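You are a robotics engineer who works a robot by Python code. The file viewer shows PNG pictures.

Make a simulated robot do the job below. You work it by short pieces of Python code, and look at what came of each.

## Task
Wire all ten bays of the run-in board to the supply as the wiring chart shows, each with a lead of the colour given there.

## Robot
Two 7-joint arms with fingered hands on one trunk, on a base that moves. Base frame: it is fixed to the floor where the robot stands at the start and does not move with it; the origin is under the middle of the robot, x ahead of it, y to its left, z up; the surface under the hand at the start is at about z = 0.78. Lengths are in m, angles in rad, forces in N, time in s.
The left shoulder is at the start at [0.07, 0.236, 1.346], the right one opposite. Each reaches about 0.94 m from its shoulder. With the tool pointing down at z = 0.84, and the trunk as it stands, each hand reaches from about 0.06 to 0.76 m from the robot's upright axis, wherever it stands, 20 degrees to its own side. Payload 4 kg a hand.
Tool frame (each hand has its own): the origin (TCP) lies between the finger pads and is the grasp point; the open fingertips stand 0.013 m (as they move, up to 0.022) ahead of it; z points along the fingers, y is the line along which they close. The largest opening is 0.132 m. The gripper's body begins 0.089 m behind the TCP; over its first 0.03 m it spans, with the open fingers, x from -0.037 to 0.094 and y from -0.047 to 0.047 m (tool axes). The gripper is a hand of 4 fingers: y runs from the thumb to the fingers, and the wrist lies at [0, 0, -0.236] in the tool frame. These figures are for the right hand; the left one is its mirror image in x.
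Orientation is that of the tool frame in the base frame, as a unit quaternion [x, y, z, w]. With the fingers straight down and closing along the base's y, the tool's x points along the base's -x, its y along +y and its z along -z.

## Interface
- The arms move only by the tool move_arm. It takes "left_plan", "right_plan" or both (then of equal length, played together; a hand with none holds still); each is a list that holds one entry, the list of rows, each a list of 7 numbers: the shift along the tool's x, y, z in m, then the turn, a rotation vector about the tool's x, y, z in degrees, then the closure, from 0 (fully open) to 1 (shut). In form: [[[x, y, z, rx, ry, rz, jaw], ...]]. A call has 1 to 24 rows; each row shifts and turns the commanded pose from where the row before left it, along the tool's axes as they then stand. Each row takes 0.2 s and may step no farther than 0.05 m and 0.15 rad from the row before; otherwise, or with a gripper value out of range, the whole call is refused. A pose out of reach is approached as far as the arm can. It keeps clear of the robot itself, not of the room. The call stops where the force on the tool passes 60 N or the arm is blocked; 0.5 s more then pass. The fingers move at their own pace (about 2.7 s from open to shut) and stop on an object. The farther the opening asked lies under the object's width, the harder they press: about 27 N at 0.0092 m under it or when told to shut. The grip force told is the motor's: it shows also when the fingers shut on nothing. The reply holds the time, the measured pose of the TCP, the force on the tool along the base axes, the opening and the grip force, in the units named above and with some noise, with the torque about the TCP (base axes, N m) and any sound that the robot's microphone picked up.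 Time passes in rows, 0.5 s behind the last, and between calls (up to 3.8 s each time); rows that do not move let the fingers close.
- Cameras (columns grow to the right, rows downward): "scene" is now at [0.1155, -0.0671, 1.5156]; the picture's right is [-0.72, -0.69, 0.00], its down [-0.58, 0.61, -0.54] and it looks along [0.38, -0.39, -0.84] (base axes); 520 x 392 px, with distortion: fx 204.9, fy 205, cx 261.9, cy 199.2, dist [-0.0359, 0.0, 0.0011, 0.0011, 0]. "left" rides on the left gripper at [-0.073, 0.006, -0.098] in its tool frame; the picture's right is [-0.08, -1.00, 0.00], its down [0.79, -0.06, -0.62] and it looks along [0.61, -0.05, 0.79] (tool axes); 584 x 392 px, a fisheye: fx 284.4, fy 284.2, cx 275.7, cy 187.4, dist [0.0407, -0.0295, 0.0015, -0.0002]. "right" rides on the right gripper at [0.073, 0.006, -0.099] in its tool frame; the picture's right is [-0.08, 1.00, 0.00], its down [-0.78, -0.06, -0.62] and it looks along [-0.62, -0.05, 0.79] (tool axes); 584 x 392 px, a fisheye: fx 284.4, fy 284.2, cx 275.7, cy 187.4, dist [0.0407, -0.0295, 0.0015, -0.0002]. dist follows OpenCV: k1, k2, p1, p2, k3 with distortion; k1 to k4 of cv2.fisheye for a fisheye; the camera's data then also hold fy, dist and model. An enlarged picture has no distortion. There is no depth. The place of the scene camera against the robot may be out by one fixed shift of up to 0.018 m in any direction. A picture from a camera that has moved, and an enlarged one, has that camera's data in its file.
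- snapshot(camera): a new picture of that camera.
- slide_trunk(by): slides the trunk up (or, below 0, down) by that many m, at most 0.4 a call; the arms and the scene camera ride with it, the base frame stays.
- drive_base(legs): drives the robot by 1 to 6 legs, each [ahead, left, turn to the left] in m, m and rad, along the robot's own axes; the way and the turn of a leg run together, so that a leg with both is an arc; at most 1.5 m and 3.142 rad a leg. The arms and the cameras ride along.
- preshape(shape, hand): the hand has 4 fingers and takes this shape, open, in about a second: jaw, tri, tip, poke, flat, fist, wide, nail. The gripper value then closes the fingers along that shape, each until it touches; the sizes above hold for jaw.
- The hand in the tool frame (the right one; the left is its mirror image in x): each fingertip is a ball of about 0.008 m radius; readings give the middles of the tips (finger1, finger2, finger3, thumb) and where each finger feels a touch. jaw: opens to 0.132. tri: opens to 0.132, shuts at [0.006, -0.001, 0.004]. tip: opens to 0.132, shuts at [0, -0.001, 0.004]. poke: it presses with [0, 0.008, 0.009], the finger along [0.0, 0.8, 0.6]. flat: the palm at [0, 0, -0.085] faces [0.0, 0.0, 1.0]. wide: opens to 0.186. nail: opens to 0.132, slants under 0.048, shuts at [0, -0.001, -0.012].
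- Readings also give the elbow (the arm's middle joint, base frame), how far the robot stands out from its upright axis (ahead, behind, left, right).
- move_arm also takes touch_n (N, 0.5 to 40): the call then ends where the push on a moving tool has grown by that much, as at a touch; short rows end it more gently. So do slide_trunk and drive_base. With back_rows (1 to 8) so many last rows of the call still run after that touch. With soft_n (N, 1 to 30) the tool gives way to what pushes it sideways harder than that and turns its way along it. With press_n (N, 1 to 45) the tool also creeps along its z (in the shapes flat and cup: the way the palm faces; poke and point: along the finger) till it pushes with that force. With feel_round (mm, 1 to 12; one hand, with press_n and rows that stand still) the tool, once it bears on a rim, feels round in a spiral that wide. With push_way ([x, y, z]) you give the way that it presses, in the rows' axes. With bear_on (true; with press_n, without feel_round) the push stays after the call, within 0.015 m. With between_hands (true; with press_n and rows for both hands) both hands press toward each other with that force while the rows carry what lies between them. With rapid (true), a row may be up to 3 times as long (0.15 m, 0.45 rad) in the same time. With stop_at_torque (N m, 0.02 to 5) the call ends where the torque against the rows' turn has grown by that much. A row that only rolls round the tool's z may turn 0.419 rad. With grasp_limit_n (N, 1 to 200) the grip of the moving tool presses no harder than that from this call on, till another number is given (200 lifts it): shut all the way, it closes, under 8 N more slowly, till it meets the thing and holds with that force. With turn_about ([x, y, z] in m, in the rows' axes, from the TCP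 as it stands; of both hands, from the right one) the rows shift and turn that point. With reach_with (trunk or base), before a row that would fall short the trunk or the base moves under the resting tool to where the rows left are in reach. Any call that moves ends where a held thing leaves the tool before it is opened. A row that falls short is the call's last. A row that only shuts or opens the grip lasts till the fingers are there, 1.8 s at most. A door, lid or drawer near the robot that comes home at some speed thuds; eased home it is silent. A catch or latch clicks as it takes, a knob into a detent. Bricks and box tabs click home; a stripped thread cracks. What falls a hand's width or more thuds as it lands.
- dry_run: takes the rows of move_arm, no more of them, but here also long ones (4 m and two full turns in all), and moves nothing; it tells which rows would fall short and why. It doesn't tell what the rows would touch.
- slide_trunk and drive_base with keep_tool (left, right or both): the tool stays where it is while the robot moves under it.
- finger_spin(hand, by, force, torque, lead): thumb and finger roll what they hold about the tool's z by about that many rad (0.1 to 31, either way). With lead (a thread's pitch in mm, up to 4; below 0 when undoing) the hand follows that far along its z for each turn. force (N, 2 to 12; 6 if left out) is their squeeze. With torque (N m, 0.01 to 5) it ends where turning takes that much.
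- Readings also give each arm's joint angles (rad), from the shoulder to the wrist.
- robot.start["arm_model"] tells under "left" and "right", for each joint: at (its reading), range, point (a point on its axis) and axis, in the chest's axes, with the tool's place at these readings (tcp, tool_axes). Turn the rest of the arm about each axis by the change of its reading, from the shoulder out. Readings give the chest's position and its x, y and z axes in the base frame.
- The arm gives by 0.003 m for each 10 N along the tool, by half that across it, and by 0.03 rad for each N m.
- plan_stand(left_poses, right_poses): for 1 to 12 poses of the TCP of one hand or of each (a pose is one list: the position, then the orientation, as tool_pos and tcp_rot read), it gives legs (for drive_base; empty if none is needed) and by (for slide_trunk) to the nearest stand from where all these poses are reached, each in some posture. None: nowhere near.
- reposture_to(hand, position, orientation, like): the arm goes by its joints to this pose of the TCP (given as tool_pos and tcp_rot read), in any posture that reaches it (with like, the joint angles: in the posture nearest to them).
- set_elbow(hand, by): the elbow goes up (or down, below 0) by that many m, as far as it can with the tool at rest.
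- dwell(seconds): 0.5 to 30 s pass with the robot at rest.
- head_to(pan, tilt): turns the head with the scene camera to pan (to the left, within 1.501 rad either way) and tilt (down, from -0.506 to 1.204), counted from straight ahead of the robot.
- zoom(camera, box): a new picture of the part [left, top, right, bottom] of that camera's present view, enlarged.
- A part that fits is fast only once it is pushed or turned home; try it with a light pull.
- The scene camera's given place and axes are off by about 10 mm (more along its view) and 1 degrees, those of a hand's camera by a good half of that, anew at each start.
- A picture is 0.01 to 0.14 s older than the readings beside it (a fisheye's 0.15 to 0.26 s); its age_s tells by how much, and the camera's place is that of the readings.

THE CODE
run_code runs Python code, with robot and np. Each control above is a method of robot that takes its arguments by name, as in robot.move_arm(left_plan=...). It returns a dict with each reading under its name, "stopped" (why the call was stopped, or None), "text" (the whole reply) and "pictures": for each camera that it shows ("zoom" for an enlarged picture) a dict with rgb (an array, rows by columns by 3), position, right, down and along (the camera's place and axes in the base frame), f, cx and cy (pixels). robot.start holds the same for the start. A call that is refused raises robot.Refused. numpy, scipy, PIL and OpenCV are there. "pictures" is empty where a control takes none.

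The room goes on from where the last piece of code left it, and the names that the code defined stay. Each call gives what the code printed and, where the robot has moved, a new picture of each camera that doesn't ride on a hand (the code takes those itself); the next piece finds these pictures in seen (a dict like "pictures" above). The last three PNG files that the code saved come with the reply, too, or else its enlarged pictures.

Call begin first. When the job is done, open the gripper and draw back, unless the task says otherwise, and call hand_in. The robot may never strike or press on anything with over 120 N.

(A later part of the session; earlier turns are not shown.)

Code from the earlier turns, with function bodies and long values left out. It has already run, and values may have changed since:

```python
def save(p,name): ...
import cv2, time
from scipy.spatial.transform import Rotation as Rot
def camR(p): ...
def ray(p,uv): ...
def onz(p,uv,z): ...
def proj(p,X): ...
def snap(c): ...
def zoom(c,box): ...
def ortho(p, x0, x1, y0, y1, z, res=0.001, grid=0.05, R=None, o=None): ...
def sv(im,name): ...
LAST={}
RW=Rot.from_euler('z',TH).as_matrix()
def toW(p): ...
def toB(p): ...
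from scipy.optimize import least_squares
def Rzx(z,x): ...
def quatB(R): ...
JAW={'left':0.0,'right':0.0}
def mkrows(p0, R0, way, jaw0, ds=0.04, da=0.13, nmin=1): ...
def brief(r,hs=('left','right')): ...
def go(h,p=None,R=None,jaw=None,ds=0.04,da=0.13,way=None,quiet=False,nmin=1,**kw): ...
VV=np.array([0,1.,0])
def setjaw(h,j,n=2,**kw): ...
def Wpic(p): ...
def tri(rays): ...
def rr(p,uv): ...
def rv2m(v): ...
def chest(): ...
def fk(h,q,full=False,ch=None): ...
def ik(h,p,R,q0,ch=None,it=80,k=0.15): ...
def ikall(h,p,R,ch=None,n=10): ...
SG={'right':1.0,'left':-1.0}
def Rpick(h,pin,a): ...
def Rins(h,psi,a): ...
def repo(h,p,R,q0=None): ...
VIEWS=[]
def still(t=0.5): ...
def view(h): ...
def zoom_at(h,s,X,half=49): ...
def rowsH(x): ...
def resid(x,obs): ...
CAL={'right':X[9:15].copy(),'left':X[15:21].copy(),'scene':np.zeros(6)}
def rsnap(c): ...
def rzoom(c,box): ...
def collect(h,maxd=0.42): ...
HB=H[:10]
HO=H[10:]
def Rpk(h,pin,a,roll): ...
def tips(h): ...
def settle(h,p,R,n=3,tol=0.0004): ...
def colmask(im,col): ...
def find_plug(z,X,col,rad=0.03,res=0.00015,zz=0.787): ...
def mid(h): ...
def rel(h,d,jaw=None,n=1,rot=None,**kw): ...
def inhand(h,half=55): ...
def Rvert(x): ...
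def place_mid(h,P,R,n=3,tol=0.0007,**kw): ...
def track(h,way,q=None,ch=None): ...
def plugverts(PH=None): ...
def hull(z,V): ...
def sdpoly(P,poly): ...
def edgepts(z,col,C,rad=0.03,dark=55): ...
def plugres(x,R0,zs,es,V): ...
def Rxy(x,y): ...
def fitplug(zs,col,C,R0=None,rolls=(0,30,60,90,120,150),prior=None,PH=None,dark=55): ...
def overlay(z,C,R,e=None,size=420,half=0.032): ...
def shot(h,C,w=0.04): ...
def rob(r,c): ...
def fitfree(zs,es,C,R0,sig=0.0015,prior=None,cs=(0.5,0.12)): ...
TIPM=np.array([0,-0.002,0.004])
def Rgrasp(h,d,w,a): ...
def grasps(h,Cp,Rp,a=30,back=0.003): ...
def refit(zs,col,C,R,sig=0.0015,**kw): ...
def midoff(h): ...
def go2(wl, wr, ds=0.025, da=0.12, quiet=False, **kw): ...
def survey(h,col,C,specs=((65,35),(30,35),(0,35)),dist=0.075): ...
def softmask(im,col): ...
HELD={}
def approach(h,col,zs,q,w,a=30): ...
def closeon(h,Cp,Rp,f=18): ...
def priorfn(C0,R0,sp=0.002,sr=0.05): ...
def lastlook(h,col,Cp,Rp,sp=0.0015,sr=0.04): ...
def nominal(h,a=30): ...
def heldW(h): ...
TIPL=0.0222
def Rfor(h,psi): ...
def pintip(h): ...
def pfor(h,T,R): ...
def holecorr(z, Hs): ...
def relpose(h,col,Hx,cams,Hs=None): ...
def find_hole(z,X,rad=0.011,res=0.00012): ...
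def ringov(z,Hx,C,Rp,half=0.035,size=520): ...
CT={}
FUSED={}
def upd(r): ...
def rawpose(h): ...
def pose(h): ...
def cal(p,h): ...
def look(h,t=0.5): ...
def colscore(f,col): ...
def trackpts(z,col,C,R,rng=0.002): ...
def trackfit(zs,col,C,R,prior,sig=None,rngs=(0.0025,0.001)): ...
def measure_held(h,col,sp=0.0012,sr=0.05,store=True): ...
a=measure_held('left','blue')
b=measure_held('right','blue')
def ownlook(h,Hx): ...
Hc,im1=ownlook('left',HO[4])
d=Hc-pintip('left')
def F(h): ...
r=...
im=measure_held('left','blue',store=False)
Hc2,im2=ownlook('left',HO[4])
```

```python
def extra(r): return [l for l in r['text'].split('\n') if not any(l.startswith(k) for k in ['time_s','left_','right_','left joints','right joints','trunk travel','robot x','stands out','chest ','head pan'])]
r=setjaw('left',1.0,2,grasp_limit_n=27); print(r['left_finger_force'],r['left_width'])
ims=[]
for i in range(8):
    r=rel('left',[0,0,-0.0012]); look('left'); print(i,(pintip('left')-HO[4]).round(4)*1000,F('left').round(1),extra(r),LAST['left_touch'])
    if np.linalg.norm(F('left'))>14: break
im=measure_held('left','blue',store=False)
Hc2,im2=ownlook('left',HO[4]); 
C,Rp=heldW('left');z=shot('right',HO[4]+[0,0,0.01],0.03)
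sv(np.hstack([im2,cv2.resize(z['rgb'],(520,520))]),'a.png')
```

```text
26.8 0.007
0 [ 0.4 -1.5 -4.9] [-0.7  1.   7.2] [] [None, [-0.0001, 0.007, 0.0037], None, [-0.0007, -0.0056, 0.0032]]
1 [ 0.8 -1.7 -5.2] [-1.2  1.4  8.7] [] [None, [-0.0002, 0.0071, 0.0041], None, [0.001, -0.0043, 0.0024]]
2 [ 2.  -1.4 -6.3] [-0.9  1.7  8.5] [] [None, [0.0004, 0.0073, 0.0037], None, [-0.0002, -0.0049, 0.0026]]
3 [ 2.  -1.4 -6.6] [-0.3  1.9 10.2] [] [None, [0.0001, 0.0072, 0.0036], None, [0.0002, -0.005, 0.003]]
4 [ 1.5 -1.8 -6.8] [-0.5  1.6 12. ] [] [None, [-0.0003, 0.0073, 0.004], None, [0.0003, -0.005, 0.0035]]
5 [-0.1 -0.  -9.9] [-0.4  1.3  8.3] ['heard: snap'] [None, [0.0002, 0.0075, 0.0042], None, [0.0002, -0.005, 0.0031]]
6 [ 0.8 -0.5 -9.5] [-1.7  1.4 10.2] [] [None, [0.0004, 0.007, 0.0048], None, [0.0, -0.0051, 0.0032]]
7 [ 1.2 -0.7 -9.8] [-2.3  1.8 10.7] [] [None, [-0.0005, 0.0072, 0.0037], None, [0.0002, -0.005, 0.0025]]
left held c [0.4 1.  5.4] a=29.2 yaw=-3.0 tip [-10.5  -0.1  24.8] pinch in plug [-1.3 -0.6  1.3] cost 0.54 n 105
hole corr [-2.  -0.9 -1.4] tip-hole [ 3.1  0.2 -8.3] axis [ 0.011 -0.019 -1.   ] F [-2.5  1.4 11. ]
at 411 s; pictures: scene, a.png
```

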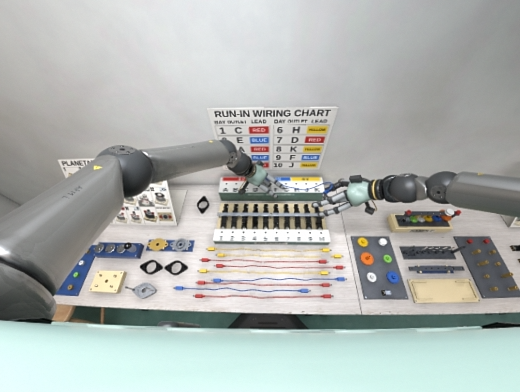

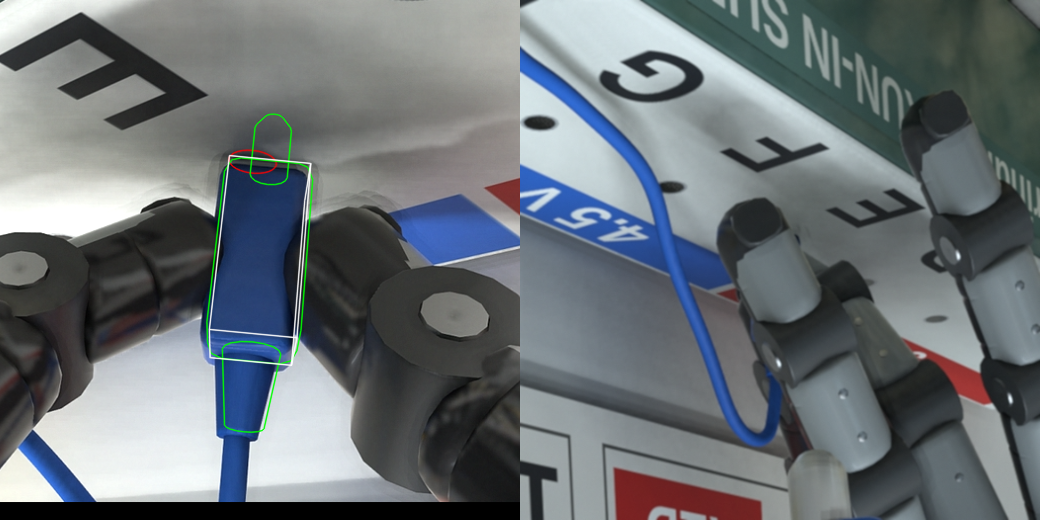

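```python
for i in range(8):
    r=rel('left',[0,0,0.0015]); look('left'); print(i,(pintip('left')-HO[4]).round(4)*1000,F('left').round(1),extra(r))
    if F('left')[2]<-2: break
Hc2,im2=ownlook('left',HO[4]); sv(im2,'a.png')
```

```text
0 [ 0.7 -0.6 -9.7] [-1.4  1.7  9. ] []
1 [ 0.7 -0.5 -9.6] [-1.3  1.2  7.2] []
2 [ -0.4  -0.8 -10.7] [0.1 0.6 3.3] []
3 [ -0.6  -0.7 -10.5] [ 0.6 -0.   1.7] []
4 [-1.8 -0.6 -9.7] [ 1.   0.  -1.4] []
5 [-0.9 -0.3 -9.8] [ 0.9 -0.  -4.2] []
hole corr None tip-hole [-1.1 -0.3 -9.7] axis [ 0.009 -0.015 -1.   ] F [ 1.3  0.2 -4.8]
at 417 s; pictures: scene, a.png
```

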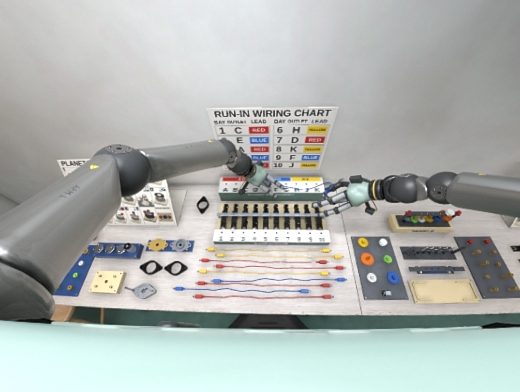

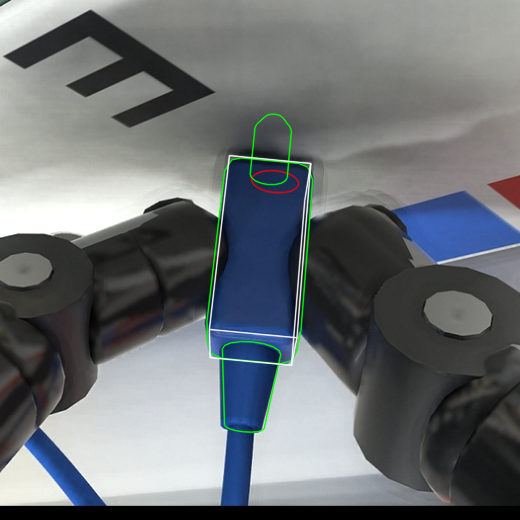

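```python
def wdir(h):
    R=pose(h)[1];w=-R[:,2].copy();w[2]=0;return w/np.linalg.norm(w)
r=rel('left',[0,0,-0.0035],n=2); still(); print(F('left'))
r=setjaw('left',0.80,5); print(r['left_width'])
w=wdir('left');p,R=pose('left')
r=go('left',way=[(p+0.02*w+[0,0,0.012],R,None),(p+0.07*w+[0,0,0.07],R,None)],ds=0.012)
look('left'); z=shot('left',HO[4]+[0,0,0.02],0.07); save(z,'a.png')
save(rzoom('scene',[200,150,400,290]),'b.png')
```

```text
[0.9879 1.246  1.43  ]
0.0277
t=422.0 stop=None
  left p=[ 0.8768 -0.203   0.9377] z=[ 0.318 -0.374 -0.871] x=[ 0.633 -0.6    0.489] F=[-0.  -0.7  1.4] w=0.0276 g=0.1
  left joints allow a turn about the tool's z of: [3.491, -4.538]
at 423 s; pictures: scene, a.png, b.png
```

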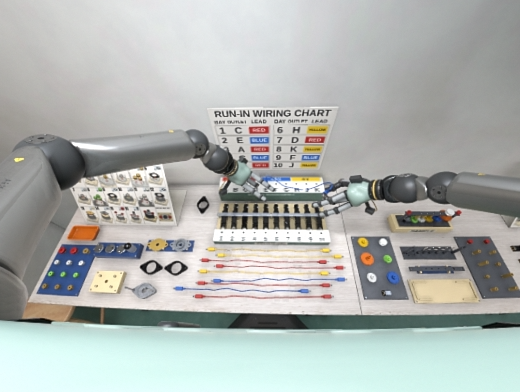

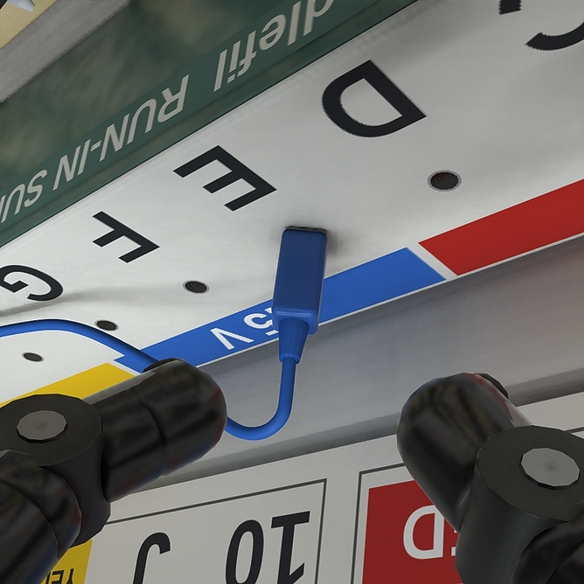

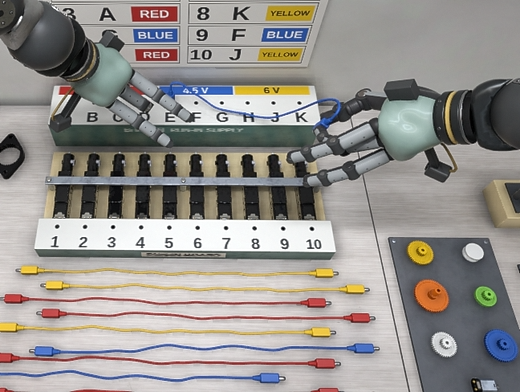

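```python
r=go('left',way=[([0.78,-0.08,1.02],Rins('left',40,30),None),([0.66,0.12,1.02],Rins('left',20,40),None)],ds=0.03)
R=Rfor('right',35)
r=go('right',way=[([0.66,-0.36,0.98],Rins('right',35,30),None),([0.63,-0.22,0.94],R,None),(pfor('right',HB[1]+[0,0,0.04],R),R,None)],ds=0.02)
a=measure_held('right','blue')
r=go('right',pfor('right',HB[1]+[0,0,0.008],R),R,ds=0.012)
Hc,im=ownlook('right',HB[1])
sv(np.hstack([cv2.resize(a,(520,520)),im]),'a.png')
save(rzoom('scene',[200,150,400,290]),'b.png')
save(rsnap('left'),'c.png')
```

```text
t=426.2 stop=None
  left p=[0.6603 0.1198 1.0167] z=[ 0.224 -0.608 -0.762] x=[ 0.262 -0.716  0.648] F=[-0.4  0.3  1. ] w=0.0276 g=0.0
  left joints allow a turn about the tool's z of: [2.094, -3.84]
t=432.2 stop=None
  right p=[ 0.7124 -0.1252  0.8848] z=[ 0.253  0.452 -0.855] x=[-0.518 -0.683 -0.514] F=[ 0.5 -0.7  0.5] w=0.0068 g=18.2
  right joints allow a turn about the tool's z of: [4.538, -3.665]
right held c [2.4 0.1 8.4] a=31.0 yaw=-3.5 tip [13.8 -1.3 27.4] pinch in plug [-5.2  0.1  1.4] cost 0.33 n 108
t=433.7 stop=None
  right p=[ 0.7102 -0.1283  0.8543] z=[ 0.25   0.455 -0.855] x=[-0.517 -0.683 -0.515] F=[-1.4  0.1 -0.3] w=0.0068 g=17.8
  right joints allow a turn about the tool's z of: [4.363, -3.491]
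hole corr [ 0.3 -0.4 -0.3] tip-hole [-0.5 -1.4  8.2] axis [ 0.002  0.001 -1.   ] F [-0.1  0.1  0. ]
at 434 s; pictures: scene, a.png, b.png, c.png
```

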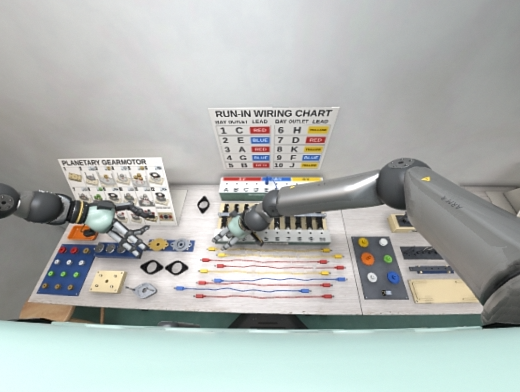

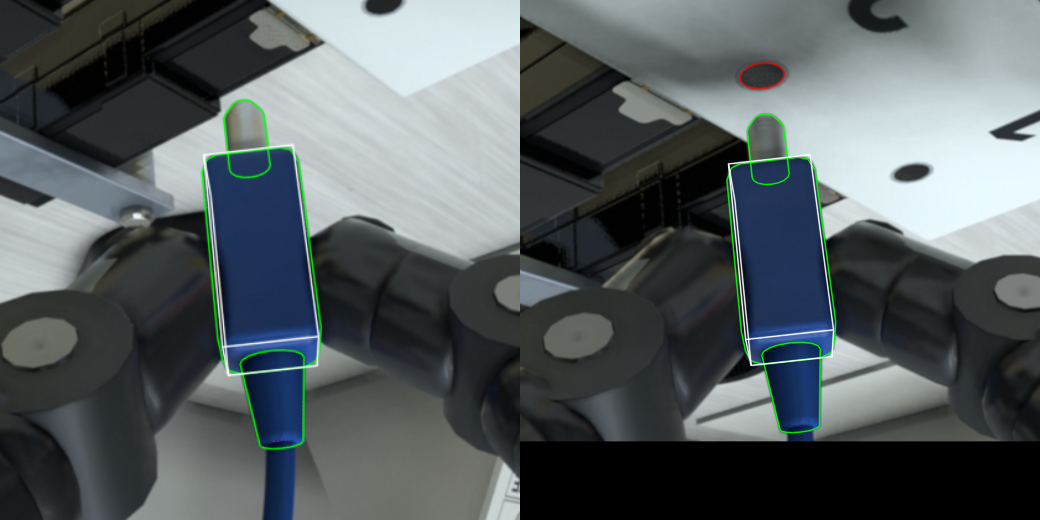

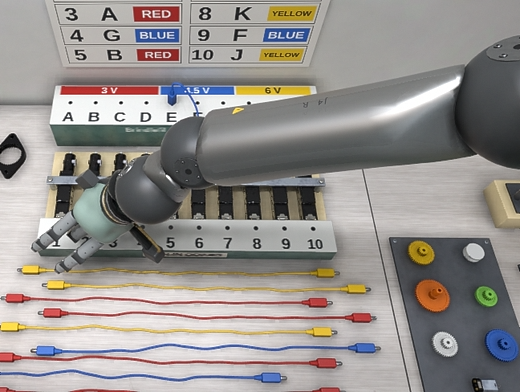

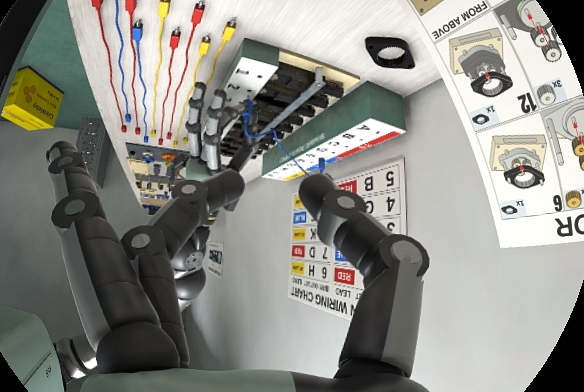

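```python
def align(h,Hx,Hc=None):
    if Hc is None: Hc,im=ownlook(h,Hx)
    d=Hc-pintip(h)
    r=rel(h,[d[0],d[1],d[2]+0.004],n=3,touch_n=3)
    if r['stopped']: print('early touch'); 
    Hc,im1=ownlook(h,Hx); d=Hc-pintip(h)
    if np.hypot(d[0],d[1])>0.0003: rel(h,[0.8*d[0],0.8*d[1],0])
    r=rel(h,[0,0,-0.012],n=12,touch_n=3); look(h)
    C,Rp=heldW(h); z=shot(h,(C+Hx)/2,0.038)
    print('touch',bool(r['stopped']),'tip-hole',((pintip(h)-Hx)*1000).round(1),F(h).round(1))
    return np.hstack([im1,ringov(z,Hx,C,Rp)])
sv(align('right',HB[1],Hc),'a.png')
```

```text
hole corr [ 0.1 -0.2 -0.2] tip-hole [0.9 0.5 4.5] axis [ 0.002 -0.    -1.   ] F [-0.2 -0.1 -0.1]
touch True tip-hole [-0.2  0.2 -2.5] [-0.4 -0.1 -0.3]
at 439 s; pictures: scene, a.png
```

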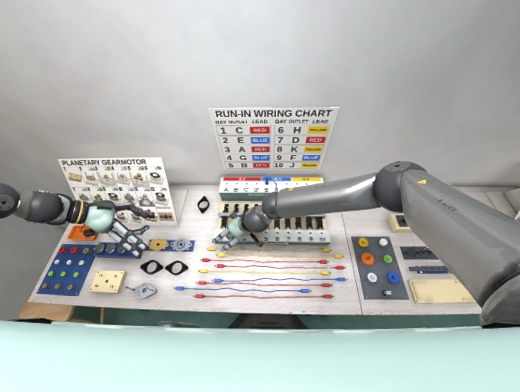

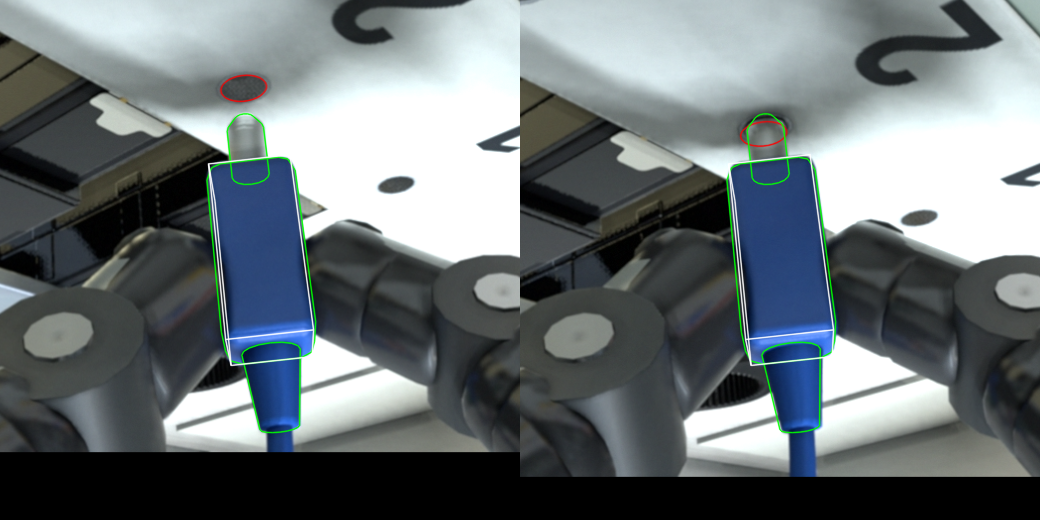

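```python
def push(h,Hx,fmax=18,n=14,step=0.0015):
    setjaw(h,1.0,2,grasp_limit_n=27);log=[];snap_=False;tot=0
    for i in range(n):
        r=rel(h,[0,0,-step]);ex=' '.join(extra(r));r2=still();rsnap(h);ex+=' '.join(extra(r2));f=F(h);t=(pintip(h)-Hx)*1000;tot+=step
        log.append('%.1f/%.1f%s'%(t[2],f[2],'' if not ex else ' '+ex))
        if 'snap' in ex or 'click' in ex: snap_=True;break
        if np.linalg.norm(f)>fmax or r['stopped'] or np.hypot(f[0],f[1])>7: break
    print('push depth/force:',log,'F',f.round(1),'tip',t.round(1))
    return snap_
def pulltest(h,Hx):
    log=[]
    for i in range(12):
        f=F(h)[2];r=rel(h,[0,0,0.002 if f>4 else 0.001]);ex=' '.join(extra(r));r2=still();rsnap(h);ex+=' '.join(extra(r2));f=F(h);log.append('%.1f/%.1f%s'%((pintip(h)-Hx)[2]*1000,f[2],ex))
        if f[2]<-2: break
    print('pull:',log)
    r=rel(h,[0,0,-0.0035],n=2);look(h);print('rest F',F(h).round(1),((pintip(h)-Hx)*1000).round(1))
    C,Rp=heldW(h); z=shot(h,(C+Hx)/2,0.038); return ringov(z,Hx,C,Rp)
ok=push('right',HB[1])
if ok: sv(pulltest('right',HB[1]),'a.png')
else: sv(ownlook('right',HB[1])[1],'a.png')
```

```text
push depth/force: ['-3.2/1.7', '-3.0/3.7', '-4.1/5.1', '-4.3/6.7', '-5.5/8.4', '-6.1/11.7', '-6.7/12.7', '-10.0/9.2 heard: snap'] F [-0.7 -1.   9.2] tip [ -0.2   0.7 -10. ]
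pull: ['-10.1/6.1', '-9.9/2.9', '-9.7/-0.1', '-9.4/-2.6']
rest F [-0.8 -1.   4.9] [ 0.2  0.6 -9.4]
at 452 s; pictures: scene, a.png
```

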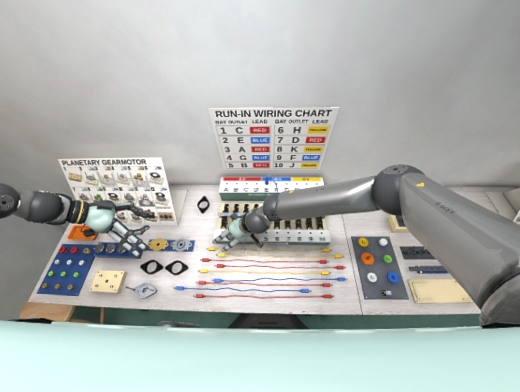

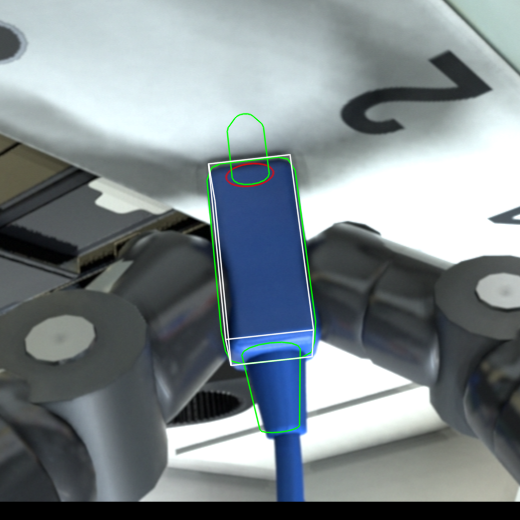

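```python
def release(h,back=0.07):
    r=rel(h,[0,0,0.0015]); r=setjaw(h,0.80,5)
    w=wdir(h);p,R=pose(h)
    r=go(h,way=[(p+0.02*w+[0,0,0.012],R,None),(p+back*w+[0,0,0.06],R,None)],ds=0.012,touch_n=4,quiet=True)
    return r
save(shot('left',HB[1]+[0.03,0,0.05],0.12),'a.png')
release('right')
look('right');save(rsnap('right'),'b.png')
save(shot('left',HB[1]+[0.08,-0.05,0.05],0.2),'c.png')
```

```text
at 459 s; pictures: scene, a.png, b.png, c.png
```

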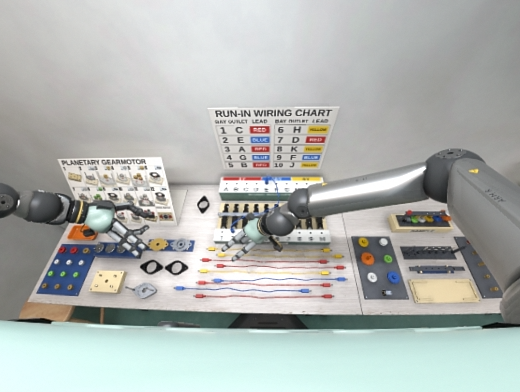

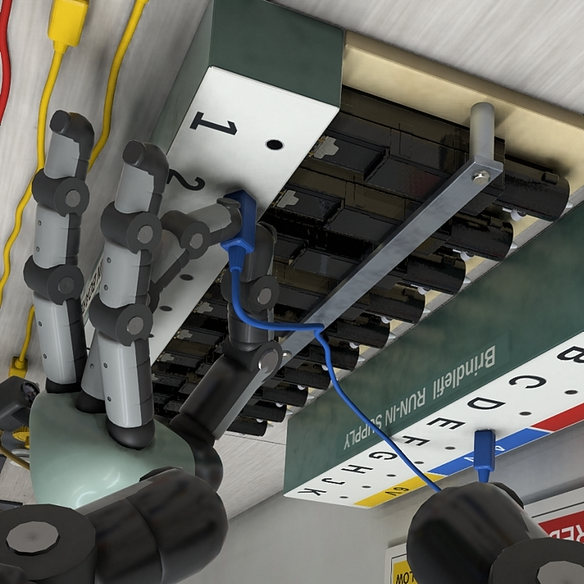

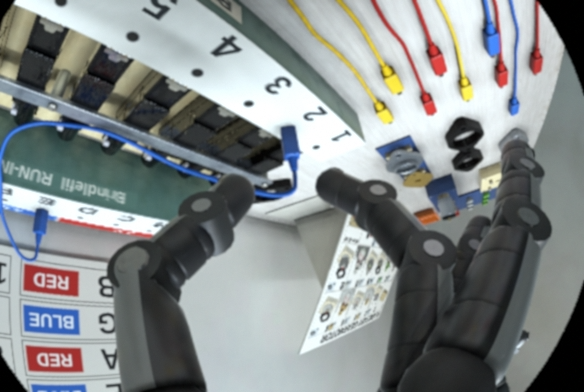

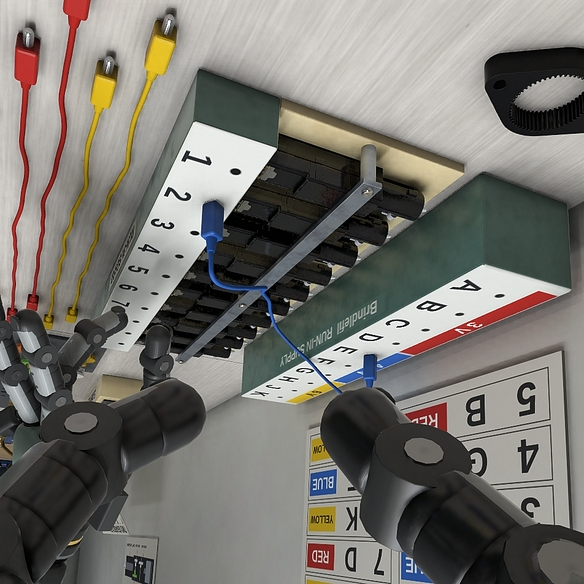

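```python
ZP=0.785
def table_fit(h,col,C,pin):
    look(h); C=np.array([C[0],C[1],ZP]); z=shot(h,C,0.045); e=edgepts(z,col,C)
    C=onz(z,e['cen'],ZP)[0]; e=edgepts(z,col,C); R0=Rxy(pin,np.cross([0,0,1.],pin))
    def pr(C2,R2): return np.r_[(C2[2]-ZP)/0.0007*0.4,R2[2,0]/0.03*0.4,R2[2,1]/0.05*0.4]
    q=fitfree([z],[e],C,R0,1e-5,prior=pr,cs=(1.5,0.4,0.12))
    print('table plug',q[1],'pin',q[2][:,0].round(3),'cost %.2f'%q[0]); return q[1],q[2],overlay(z,q[1],q[2],e)
def hover_nail(h,col,C,pin):
    R=Rvert(SG[h]*np.array(pin,float))
    if LAST[h+'_shape']!='nail': upd(robot.preshape(shape='nail',hand=h)); JAW[h]=0
    r=go(h,way=[([C[0],C[1],0.90],R,0.83),([C[0],C[1],0.82],R,0.83)],ds=0.03,quiet=True); setjaw(h,0.83,6)
    return table_fit(h,col,C,pin)
r=go('right',way=[([0.60,-0.30,0.99],Rins('right',30,25),None),([0.50,-0.47,0.95],Rvert(-VV),None)],ds=0.035)
Cp,Rp,im=hover_nail('right','red',[0.473,-0.475],-VV)
sv(im,'a.png'); save(rsnap('right'),'b.png'); save(rzoom('scene',[170,160,370,320]),'c.png')
```

```text
t=462.1 stop=None
  right p=[ 0.5027 -0.4695  0.9496] z=[ 0.005 -0.004 -1.   ] x=[ 0.006 -1.     0.004] F=[ 1.1 -0.1 -0.3] w=0.0282 g=0.1
  right joints allow a turn about the tool's z of: [2.967, -2.967]
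table plug [ 0.48   -0.4715  0.7848] pin [ 0.    -1.    -0.009] cost 1.57
at 467 s; pictures: scene, a.png, b.png, c.png
```

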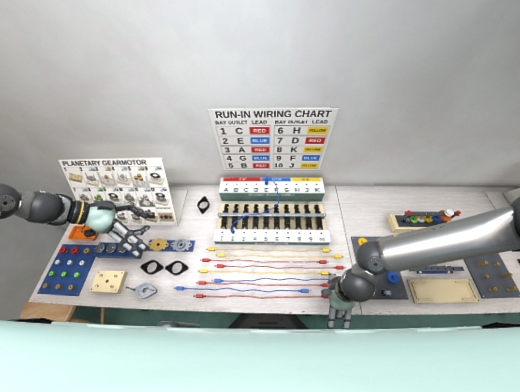

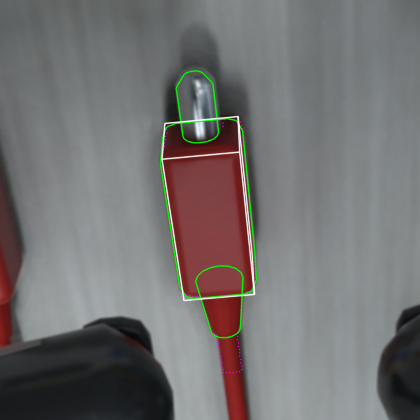

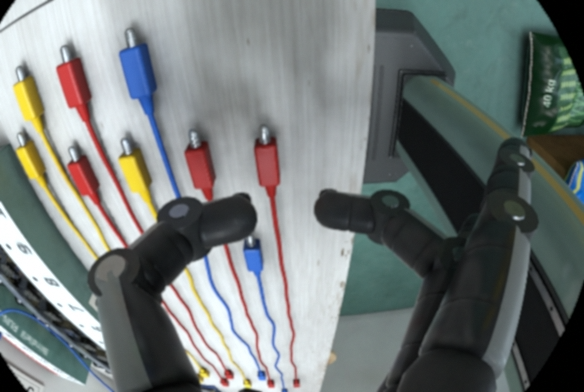

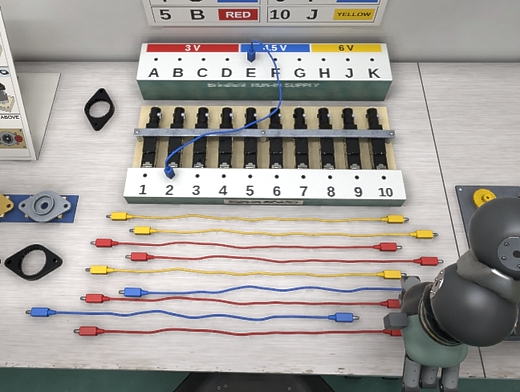

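```python
def moveto_mid(h,P,R,ds=0.015,**kw):
    r=go(h,np.array(P)-R@midoff(h),R,ds=ds,quiet=True,**kw); return r
def nail_down(h,Cp,Rp):
    pin=Rp[:,0]*[1,1,0]; R=Rvert(SG[h]*pin)
    moveto_mid(h,[Cp[0],Cp[1],0.806],R); look(h)
    d=Cp-mid(h); r=rel(h,[d[0],d[1],0])
    r=rel(h,[0,0,-0.022],n=11,touch_n=2.5); look(h); print(bool(r['stopped']),'mid',mid(h),'touch',r.get(h+'_touch'),LAST[h+'_touch'])
    return shot(h,Cp,0.06)
z=nail_down('right',Cp,Rp); save(z,'a.png')
r=go('left',[0.52,-0.15,0.87],Rins('left',0,42),jaw=0.55); look('left'); save(shot('left',mid('right'),0.07),'b.png')
```

```text
True mid [ 0.4813 -0.471   0.7993] touch [None, None, None, [0.0007, -0.0315, -0.0061]] [None, None, None, [0.0002, -0.0322, -0.0057]]
t=473.7 stop=None
  left p=[ 0.5211 -0.1518  0.8689] z=[ 0.002 -0.669 -0.743] x=[ 0.003 -0.743  0.669] F=[ 0.7 -0.1  0.1] w=0.0594 g=0.0
  left joints allow a turn about the tool's z of: [2.094, -4.189]
at 474 s; pictures: scene, a.png, b.png
```

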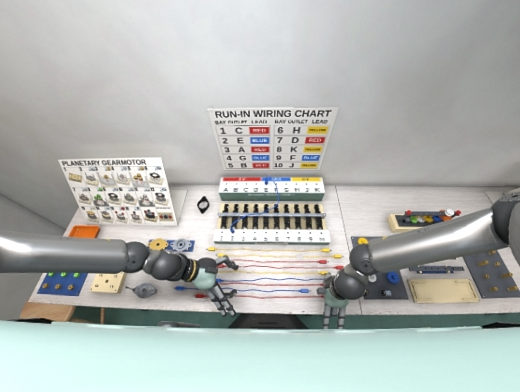

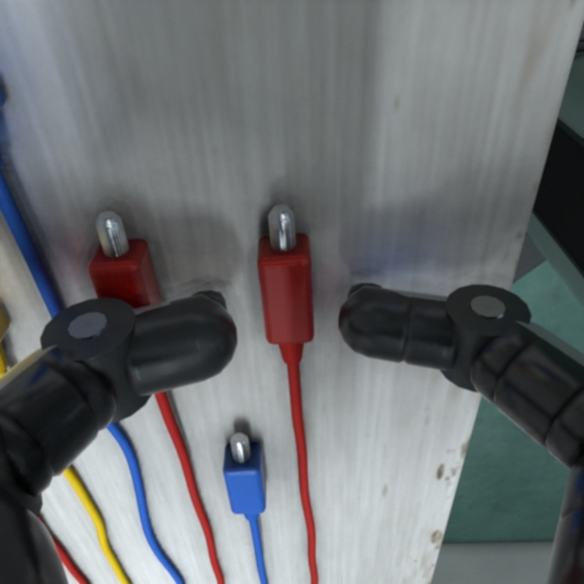

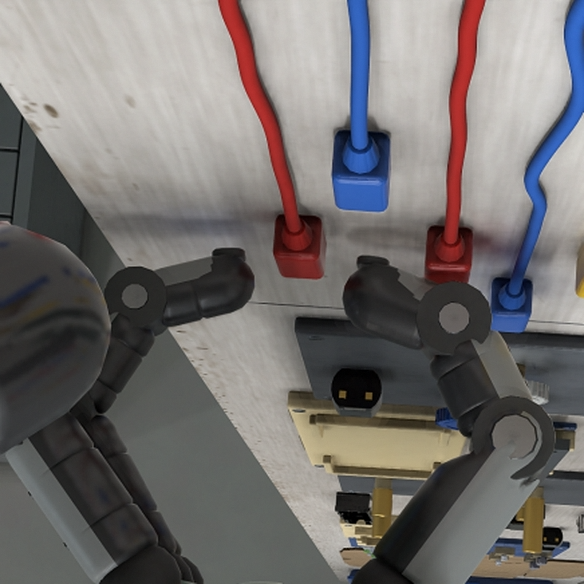

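```python
def nudge(h,nmax=7,step=0.005):
    y=pose(h)[1][:,1]*[1,1,0]
    for i in range(nmax):
        r=rel(h,y*step+[0,0,0.0005],n=2); r=rel(h,[0,0,-0.012],n=8,touch_n=2); look(h); m=mid(h); print(i,m,[None if t is None else t for t in (r.get(h+'_touch') or [])])
        if m[2]<0.7908: break
nudge('right')
save(shot('right',mid('right'),0.06),'a.png');save(shot('left',mid('right'),0.07),'b.png')
```

```text
0 [ 0.4769 -0.472   0.7968] [None, None, None, [-0.0008, -0.0377, -0.0069]]
1 [ 0.4705 -0.4711  0.7964] []
2 [ 0.4675 -0.4708  0.7884] [None, None, None, [0.0007, -0.022, -0.003]]
at 483 s; pictures: scene, a.png, b.png
```

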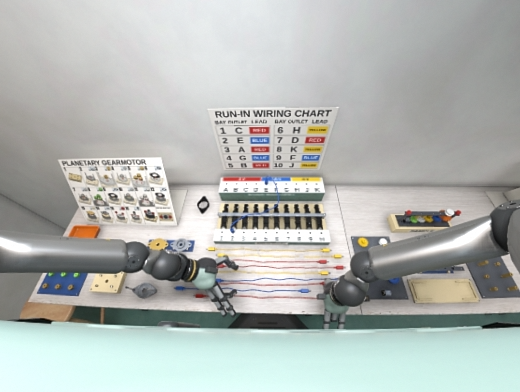

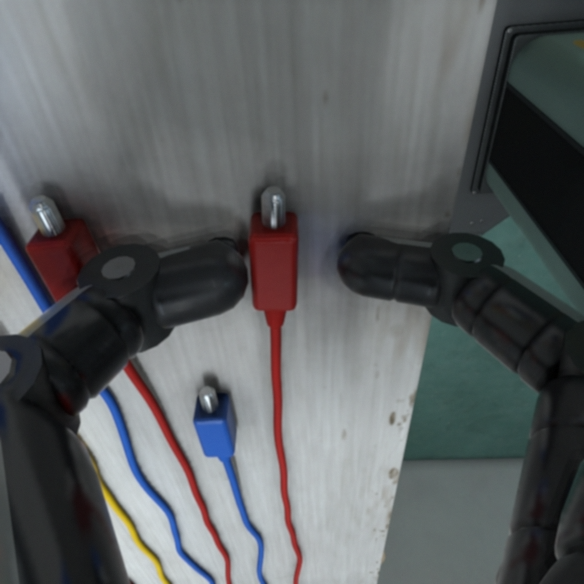

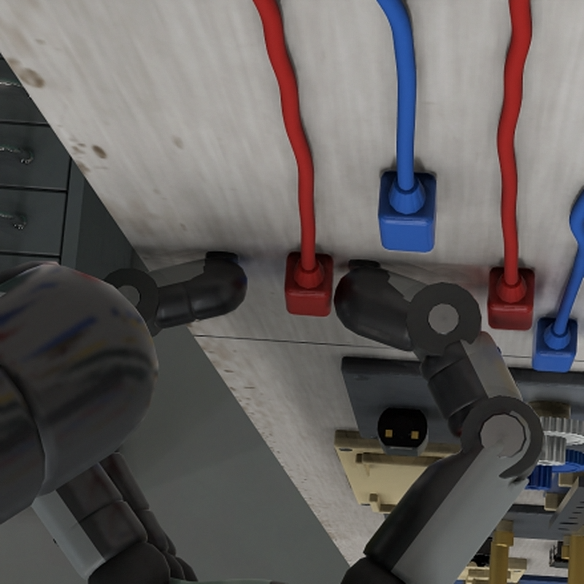

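```python
def nail_close(h):
    r=setjaw(h,1.0,8,grasp_limit_n=6,press_n=2); print('closed w',r[h+'_width'],'g',r[h+'_finger_force'],r.get(h+'_touch'),'mid',mid(h))
    r=rel(h,[0,0,0.024],n=4); look(h); print('lifted w',LAST[h+'_width'],'g',LAST[h+'_finger_force'],LAST[h+'_touch'],r['stopped'])
    return shot(h,mid(h),0.04)
z=nail_close('right'); z2=shot('left',mid('right'),0.05); sv(np.hstack([z['rgb'],z2['rgb']]),'a.png')
r=go('left',way=[([0.53,-0.05,0.97],Rins('left',10,35),None),([0.56,0.14,1.02],Rins('left',10,40),None)],quiet=True)
for P in ([0.54,-0.15,1.28],[0.56,-0.18,1.29],[0.52,-0.12,1.25]):
  for ps,a in((0,25),(-15,30)):
    print(P,ps,a,track('right',[([0.48,-0.42,0.95],Rins('right',0,10)),([0.51,-0.25,1.12],Rins('right',ps,20)),(P,Rins('right',ps,a))]))
```

```text
closed w 0.0083 g 5.8 [None, [0.0, 0.006, -0.0102], None, [-0.0004, -0.0085, -0.0108]] mid [ 0.4674 -0.4707  0.7881]
lifted w 0.0077 g 5.4 [None, [-0.0008, 0.0055, -0.0107], None, [0.0, -0.0072, -0.0132]] None
[0.54, -0.15, 1.28] 0 25 (array([ 2.0764,  0.2916, -1.5245,  2.2945, -0.9759,  0.2483,  0.6355]), np.float64(0.02455422085078021), np.float64(0.0))
[0.54, -0.15, 1.28] -15 30 (array([ 1.9552,  0.3723, -1.5032,  2.2598, -0.9412,  0.3104,  0.2794]), np.float64(0.007307948601839386), np.float64(0.0))
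[0.56, -0.18, 1.29] 0 25 (array([ 2.0795,  0.4043, -1.5281,  2.306 , -0.9921,  0.3079,  0.5505]), np.float64(0.02455422085078021), np.float64(0.0))
[0.56, -0.18, 1.29] -15 30 (array([ 1.9669,  0.4766, -1.5061,  2.2613, -0.9583,  0.3817,  0.2005]), np.float64(0.007307948601839386), np.float64(0.0))
[0.52, -0.12, 1.25] 0 25 (array([ 2.0372,  0.1605, -1.555 ,  2.2788, -0.962 ,  0.1362,  0.698 ]), np.float64(0.02455422085078021), np.float64(0.0))
[0.52, -0.12, 1.25] -15 30 (array([ 1.9055,  0.2531, -1.5329,  2.2519, -0.9285,  0.1896,  0.3267]), np.float64(0.007307948601839386), np.float64(0.0))
at 489 s; pictures: scene, a.png
```

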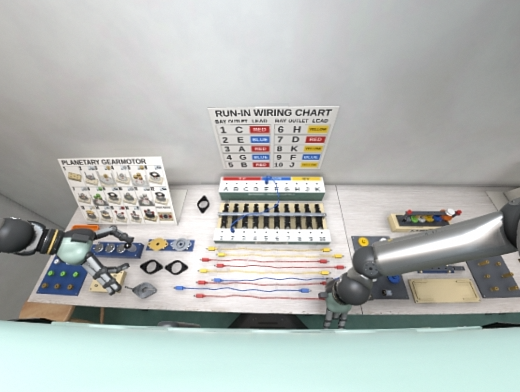

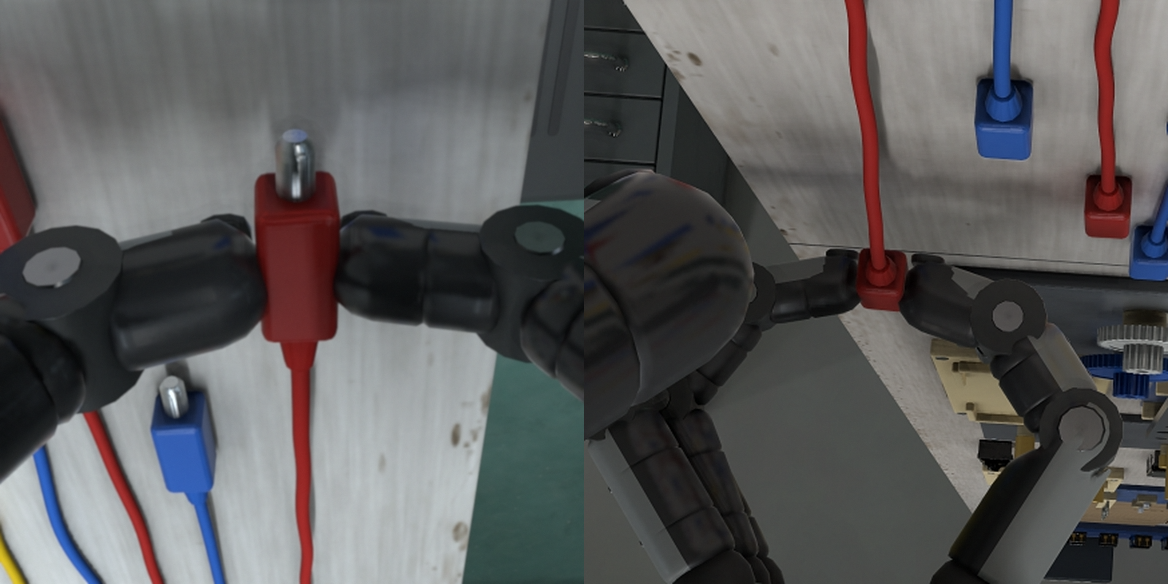

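```python
r=go('right',way=[([0.50,-0.44,0.92],Rins('right',0,8),None),([0.55,-0.24,1.09],Rins('right',-15,22),None),([0.55,-0.14,1.19],Rins('right',-15,28),None)],ds=0.025)
r=go('right',way=[([0.56,-0.15,1.27],Rins('right',-15,28),None),([0.59,-0.22,1.30],Rins('right',-10,28),None)],ds=0.012)
still(10); s1=rsnap('left'); save(s1,'a.png'); save(rzoom('scene',[170,160,370,320]),'b.png')
```

```text
t=494.6 stop=None
  right p=[ 0.5481 -0.1393  1.1885] z=[-0.117  0.453 -0.884] x=[ 0.234 -0.852 -0.468] F=[ 1.3 -0.9 -0.2] w=0.0076 g=6.3
  right joints allow a turn about the tool's z of: [2.793, -3.142]
t=497.9 stop=None
  right p=[ 0.5888 -0.2208  1.3015] z=[-0.085  0.463 -0.882] x=[ 0.148 -0.87  -0.471] F=[-0.4 -0.4  1.2] w=0.0076 g=6.2
  right joints allow a turn about the tool's z of: [2.793, -3.142]
at 508 s; pictures: scene, a.png, b.png
```

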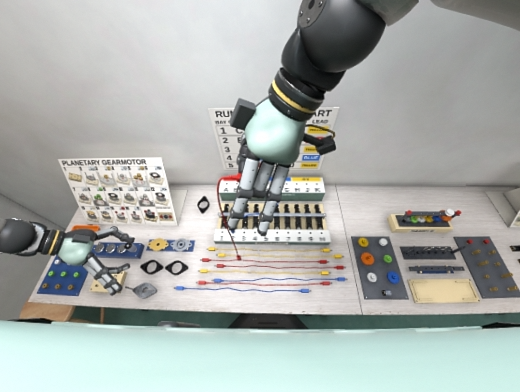

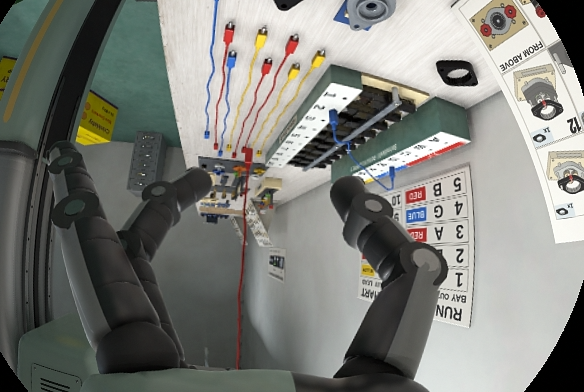

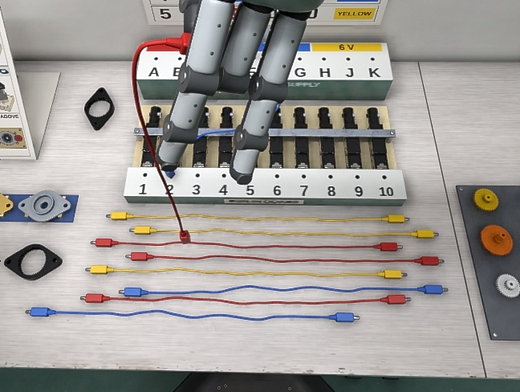

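```python
s2=rsnap('scene');obs=[]
zA=rzoom('scene',[205,220,285,260]);zB=rzoom('scene',[265,220,345,260]);zC=rzoom('scene',[265,165,345,205])
def blobs(z):
    g=cv2.GaussianBlur(z['rgb'].mean(2).astype(np.float32),(0,0),1);m=(g<120).astype(np.uint8);n,lab,st,cen=cv2.connectedComponentsWithStats(m)
    return [cen[i] for i in range(1,n) if 15<st[i,4]<110 and st[i,4]/(st[i,2]*st[i,3])>0.65 and 0.8<st[i,2]/st[i,3]<1.8]
for z,Hs in((zA,HB),(zB,HB),(zC,HO)):
    for c in blobs(z):
        P=onz(z,c,Hs[0,2])[0]; obs.append((z,c,P,Hs))
off=np.array([0.022,-0.015,0])
use=[]
for z,c,P,Hs in obs:
    d=np.linalg.norm(P-off-Hs,axis=1);i=d.argmin();print(i,((P-Hs[i])*1000).round(1))
    if d[i]<0.016: use.append((z,c,Hs[i]))
def f(x):
    out=[]
    for z,c,Hx in use:
        q=dict(z);Rc=camR(z);q['position']=z['position']+Rc@x[:3];q['right'],q['down'],q['along']=(Rc@rv2m(x[3:])).T;out+=list(proj(q,Hx)[0]-c)
    return np.r_[out,x[:3]/0.012,x[3:]/0.02]
s=least_squares(f,np.zeros(6),loss='soft_l1');print(s.x,np.abs(s.fun).mean(),len(use));CAL['scene']=s.x
s2=rsnap('scene');C,e=tri([rr(s1,[247,153]),rr(s2,[238.5,257.5])]);print(C,e)
zs,q,im=survey('left','red',C); sv(im,'a.png')
G=grasps('left',q[1],q[2])
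```

```text
5 [105.4  -0.6   0. ]
0 [  9.9 -17.5   0. ]
2 [ 10.2 -19.1   0. ]
3 [ 10.4 -20.    0. ]
5 [ 10.6 -22.4   0. ]
5 [105.4  -0.3   0. ]
5 [ 10.4 -22.1   0. ]
6 [ 10.6 -23.5   0. ]
7 [ 10.7 -24.9   0. ]
8 [ 10.8 -26.6   0. ]
9 [ 10.8 -28.4   0. ]
6 [ 17.7 -24.8   0. ]
7 [ 18.3 -26.3   0. ]
8 [ 18.6 -28.    0. ]
9 [ 19.  -29.9   0. ]
6 [0.7 5.3 0. ]
5 [-99.3  -4.8   0. ]
5 [-129.9    5.2    0. ]
[-0.002   0.0071  0.0151 -0.0061 -0.0219  0.0054] 0.20961720903217365 11
[ 0.5806 -0.1641  0.8996] [np.float64(0.004366609619710886), np.float64(0.004366609619710963)]
costs [np.float64(9.99), np.float64(9.99), np.float64(13.98)] C [ 0.5816 -0.1693  0.902 ] d [ 0.0009 -0.0301 -0.9995] n [-0.1509  0.9881 -0.0299] [[0.2, -0.1, 0.6], [0.0, 0.1, -0.1], [0.9, 0.2, -0.7]]
w [-0.15  0.99 -0.03] z [ 0.08 -0.52 -0.85] y [-0.99 -0.15  0.  ] err 0.0 margin 0.28 dev 0.46 [ 0.7  1.  -1.5  2.1 -0.6 -0.4 -0.8] cam [ 0.561 -0.044  0.949]
w [ 0.15 -0.99  0.03] z [-0.07  0.47 -0.88] y [ 0.99  0.15 -0.  ] err 0.0 margin 0.13 dev 2.68 [ 1.5 -0.2 -2.3  1.6 -1.3  0.1 -2.7] cam [ 0.603 -0.292  0.956]
w [ 0.99  0.15 -0.  ] z [-0.49 -0.1  -0.86] y [-0.15  0.99 -0.03] err 0.0 margin 0.3 dev 2.03 [ 1.3  0.4 -2.   1.6 -1.1  0.3 -1.8] cam [ 0.705 -0.147  0.952]
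w [-0.99 -0.15  0.  ] z [ 0.5   0.05 -0.87] y [ 0.15 -0.99  0.03] err 0.0 margin 0.1 dev 1.11 [ 0.6  0.7 -1.8  2.2  0.1 -1.5  0.2] cam [ 0.458 -0.189  0.953]
at 518 s; pictures: scene, a.png
```

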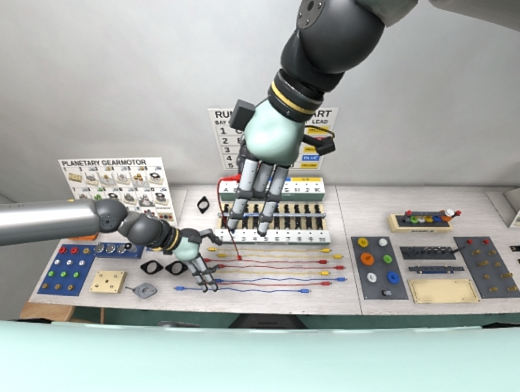

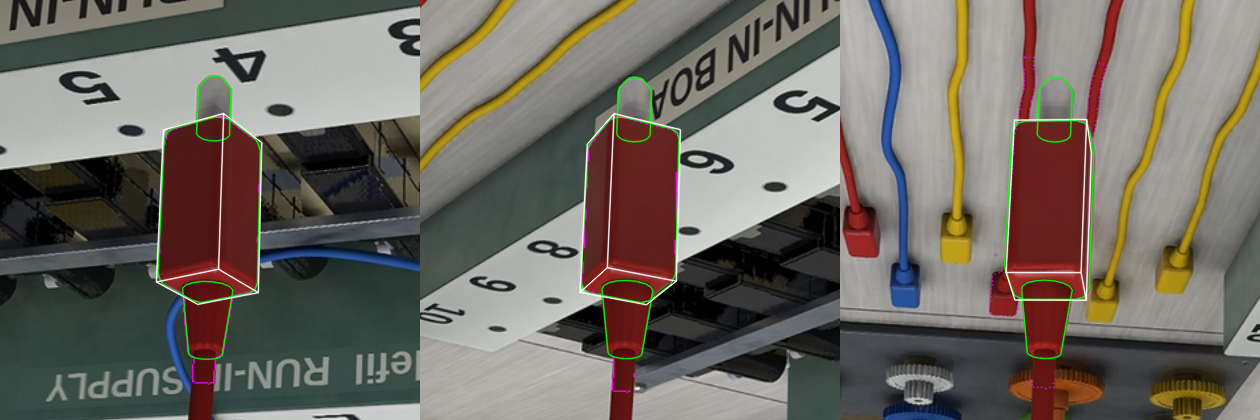

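```python
BACK=0.0035
def approach(h,col,zs,q,w,a=30):
    Cp,Rp=q[1],q[2]
    def near(Rp): return max([Rp[:,1],-Rp[:,1],Rp[:,2],-Rp[:,2]],key=lambda v:v@w)
    Rg=Rgrasp(h,Rp[:,0],near(Rp),a);pg=Cp-BACK*Rp[:,0]-Rg@TIPM;wv=near(Rp)
    r=go(h,way=[(pg-0.05*Rg[:,2]+0.03*wv,Rg,0.62),(pg+0.022*wv-0.008*Rp[:,0],Rg,0.72)],ds=0.02,quiet=True); look(h)
    z5=shot(h,Cp,0.04); zs=zs+[z5]
    q,im=refit(zs,col,Cp,Rp,np.r_[np.full(len(zs)-1,0.001),0.0004]);Cp,Rp=q[1],q[2]
    Rg=Rgrasp(h,Rp[:,0],near(Rp),a);setjaw(h,0.78,3);look(h)
    moveto_mid(h,Cp-BACK*Rp[:,0],Rg,ds=0.01); look(h)
    Cp,Rp,im2=lastlook(h,col,Cp,Rp,sp=0.0008)
    d=Cp-BACK*Rp[:,0]-mid(h); print('corr',(d*1000).round(1))
    if np.linalg.norm(d)>0.006: print('large correction'); return Cp,Rp,np.hstack([im[:,-420:],im2]),False
    rel(h,d); look(h)
    return Cp,Rp,np.hstack([im[:,-420:],im2]),True
def closeon(h,col,Cp,Rp,f=18):
    r=setjaw(h,1.0,8,grasp_limit_n=10); r=setjaw(h,1.0,2,grasp_limit_n=f); print('w',r[h+'_width'],'g',r[h+'_finger_force'],r.get(h+'_touch'))
    look(h); p,R=pose(h); Rt=R.T@Rp
    # relabel so that plug y = closing axis
    d=Rt[:,0];d[1]=-0.05;Rt=Rxy(d,[0,1,0]);c=midoff(h)+BACK*Rt[:,0]+[0,0.001,0];HELD[h]=(c,Rt)
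    measure_held(h,col,sp=0.0015);return measure_held(h,col)
def best_grasp(G): 
    ok=[g for g in G if g[3]<0.002]; return min(ok,key=lambda g:g[5])
Cp,Rp,im,ok=approach('left','red',zs,q,best_grasp(G)[2])
if ok: im=np.hstack([im,closeon('left','red',Cp,Rp)])
sv(im,'a.png')
```

```text
fit 12.51 [ 0.5823 -0.1691  0.9015] [ 0.0004 -0.0279 -0.9996] [-0.1567  0.9873 -0.0276] [[0.1, -0.5, 0.9], [-0.5, -0.4, 0.2], [0.2, 0.1, -0.2], [0.2, 0.1, -0.2]]
shift (plug frame) [-0.3 -0.8 -0.1] rot [ 0.  -0.3  0.2] cost 2.0
corr [-0.9 -0.2 -0.2]
w 0.0088 g 18.5 [None, [0.0002, 0.0058, 0.0038], None, [-0.0008, -0.0058, 0.0035]]
left held c [-0.5  0.   6.9] a=29.6 yaw=-3.0 tip [-11.4  -1.1  26.2] pinch in plug [-2.7 -0.1  1. ] cost 0.57 n 108
left held c [-0.4  0.   7. ] a=29.6 yaw=-3.1 tip [-11.3  -1.2  26.2] pinch in plug [-2.7 -0.1  1.1] cost 0.47 n 107
at 533 s; pictures: scene, a.png
```

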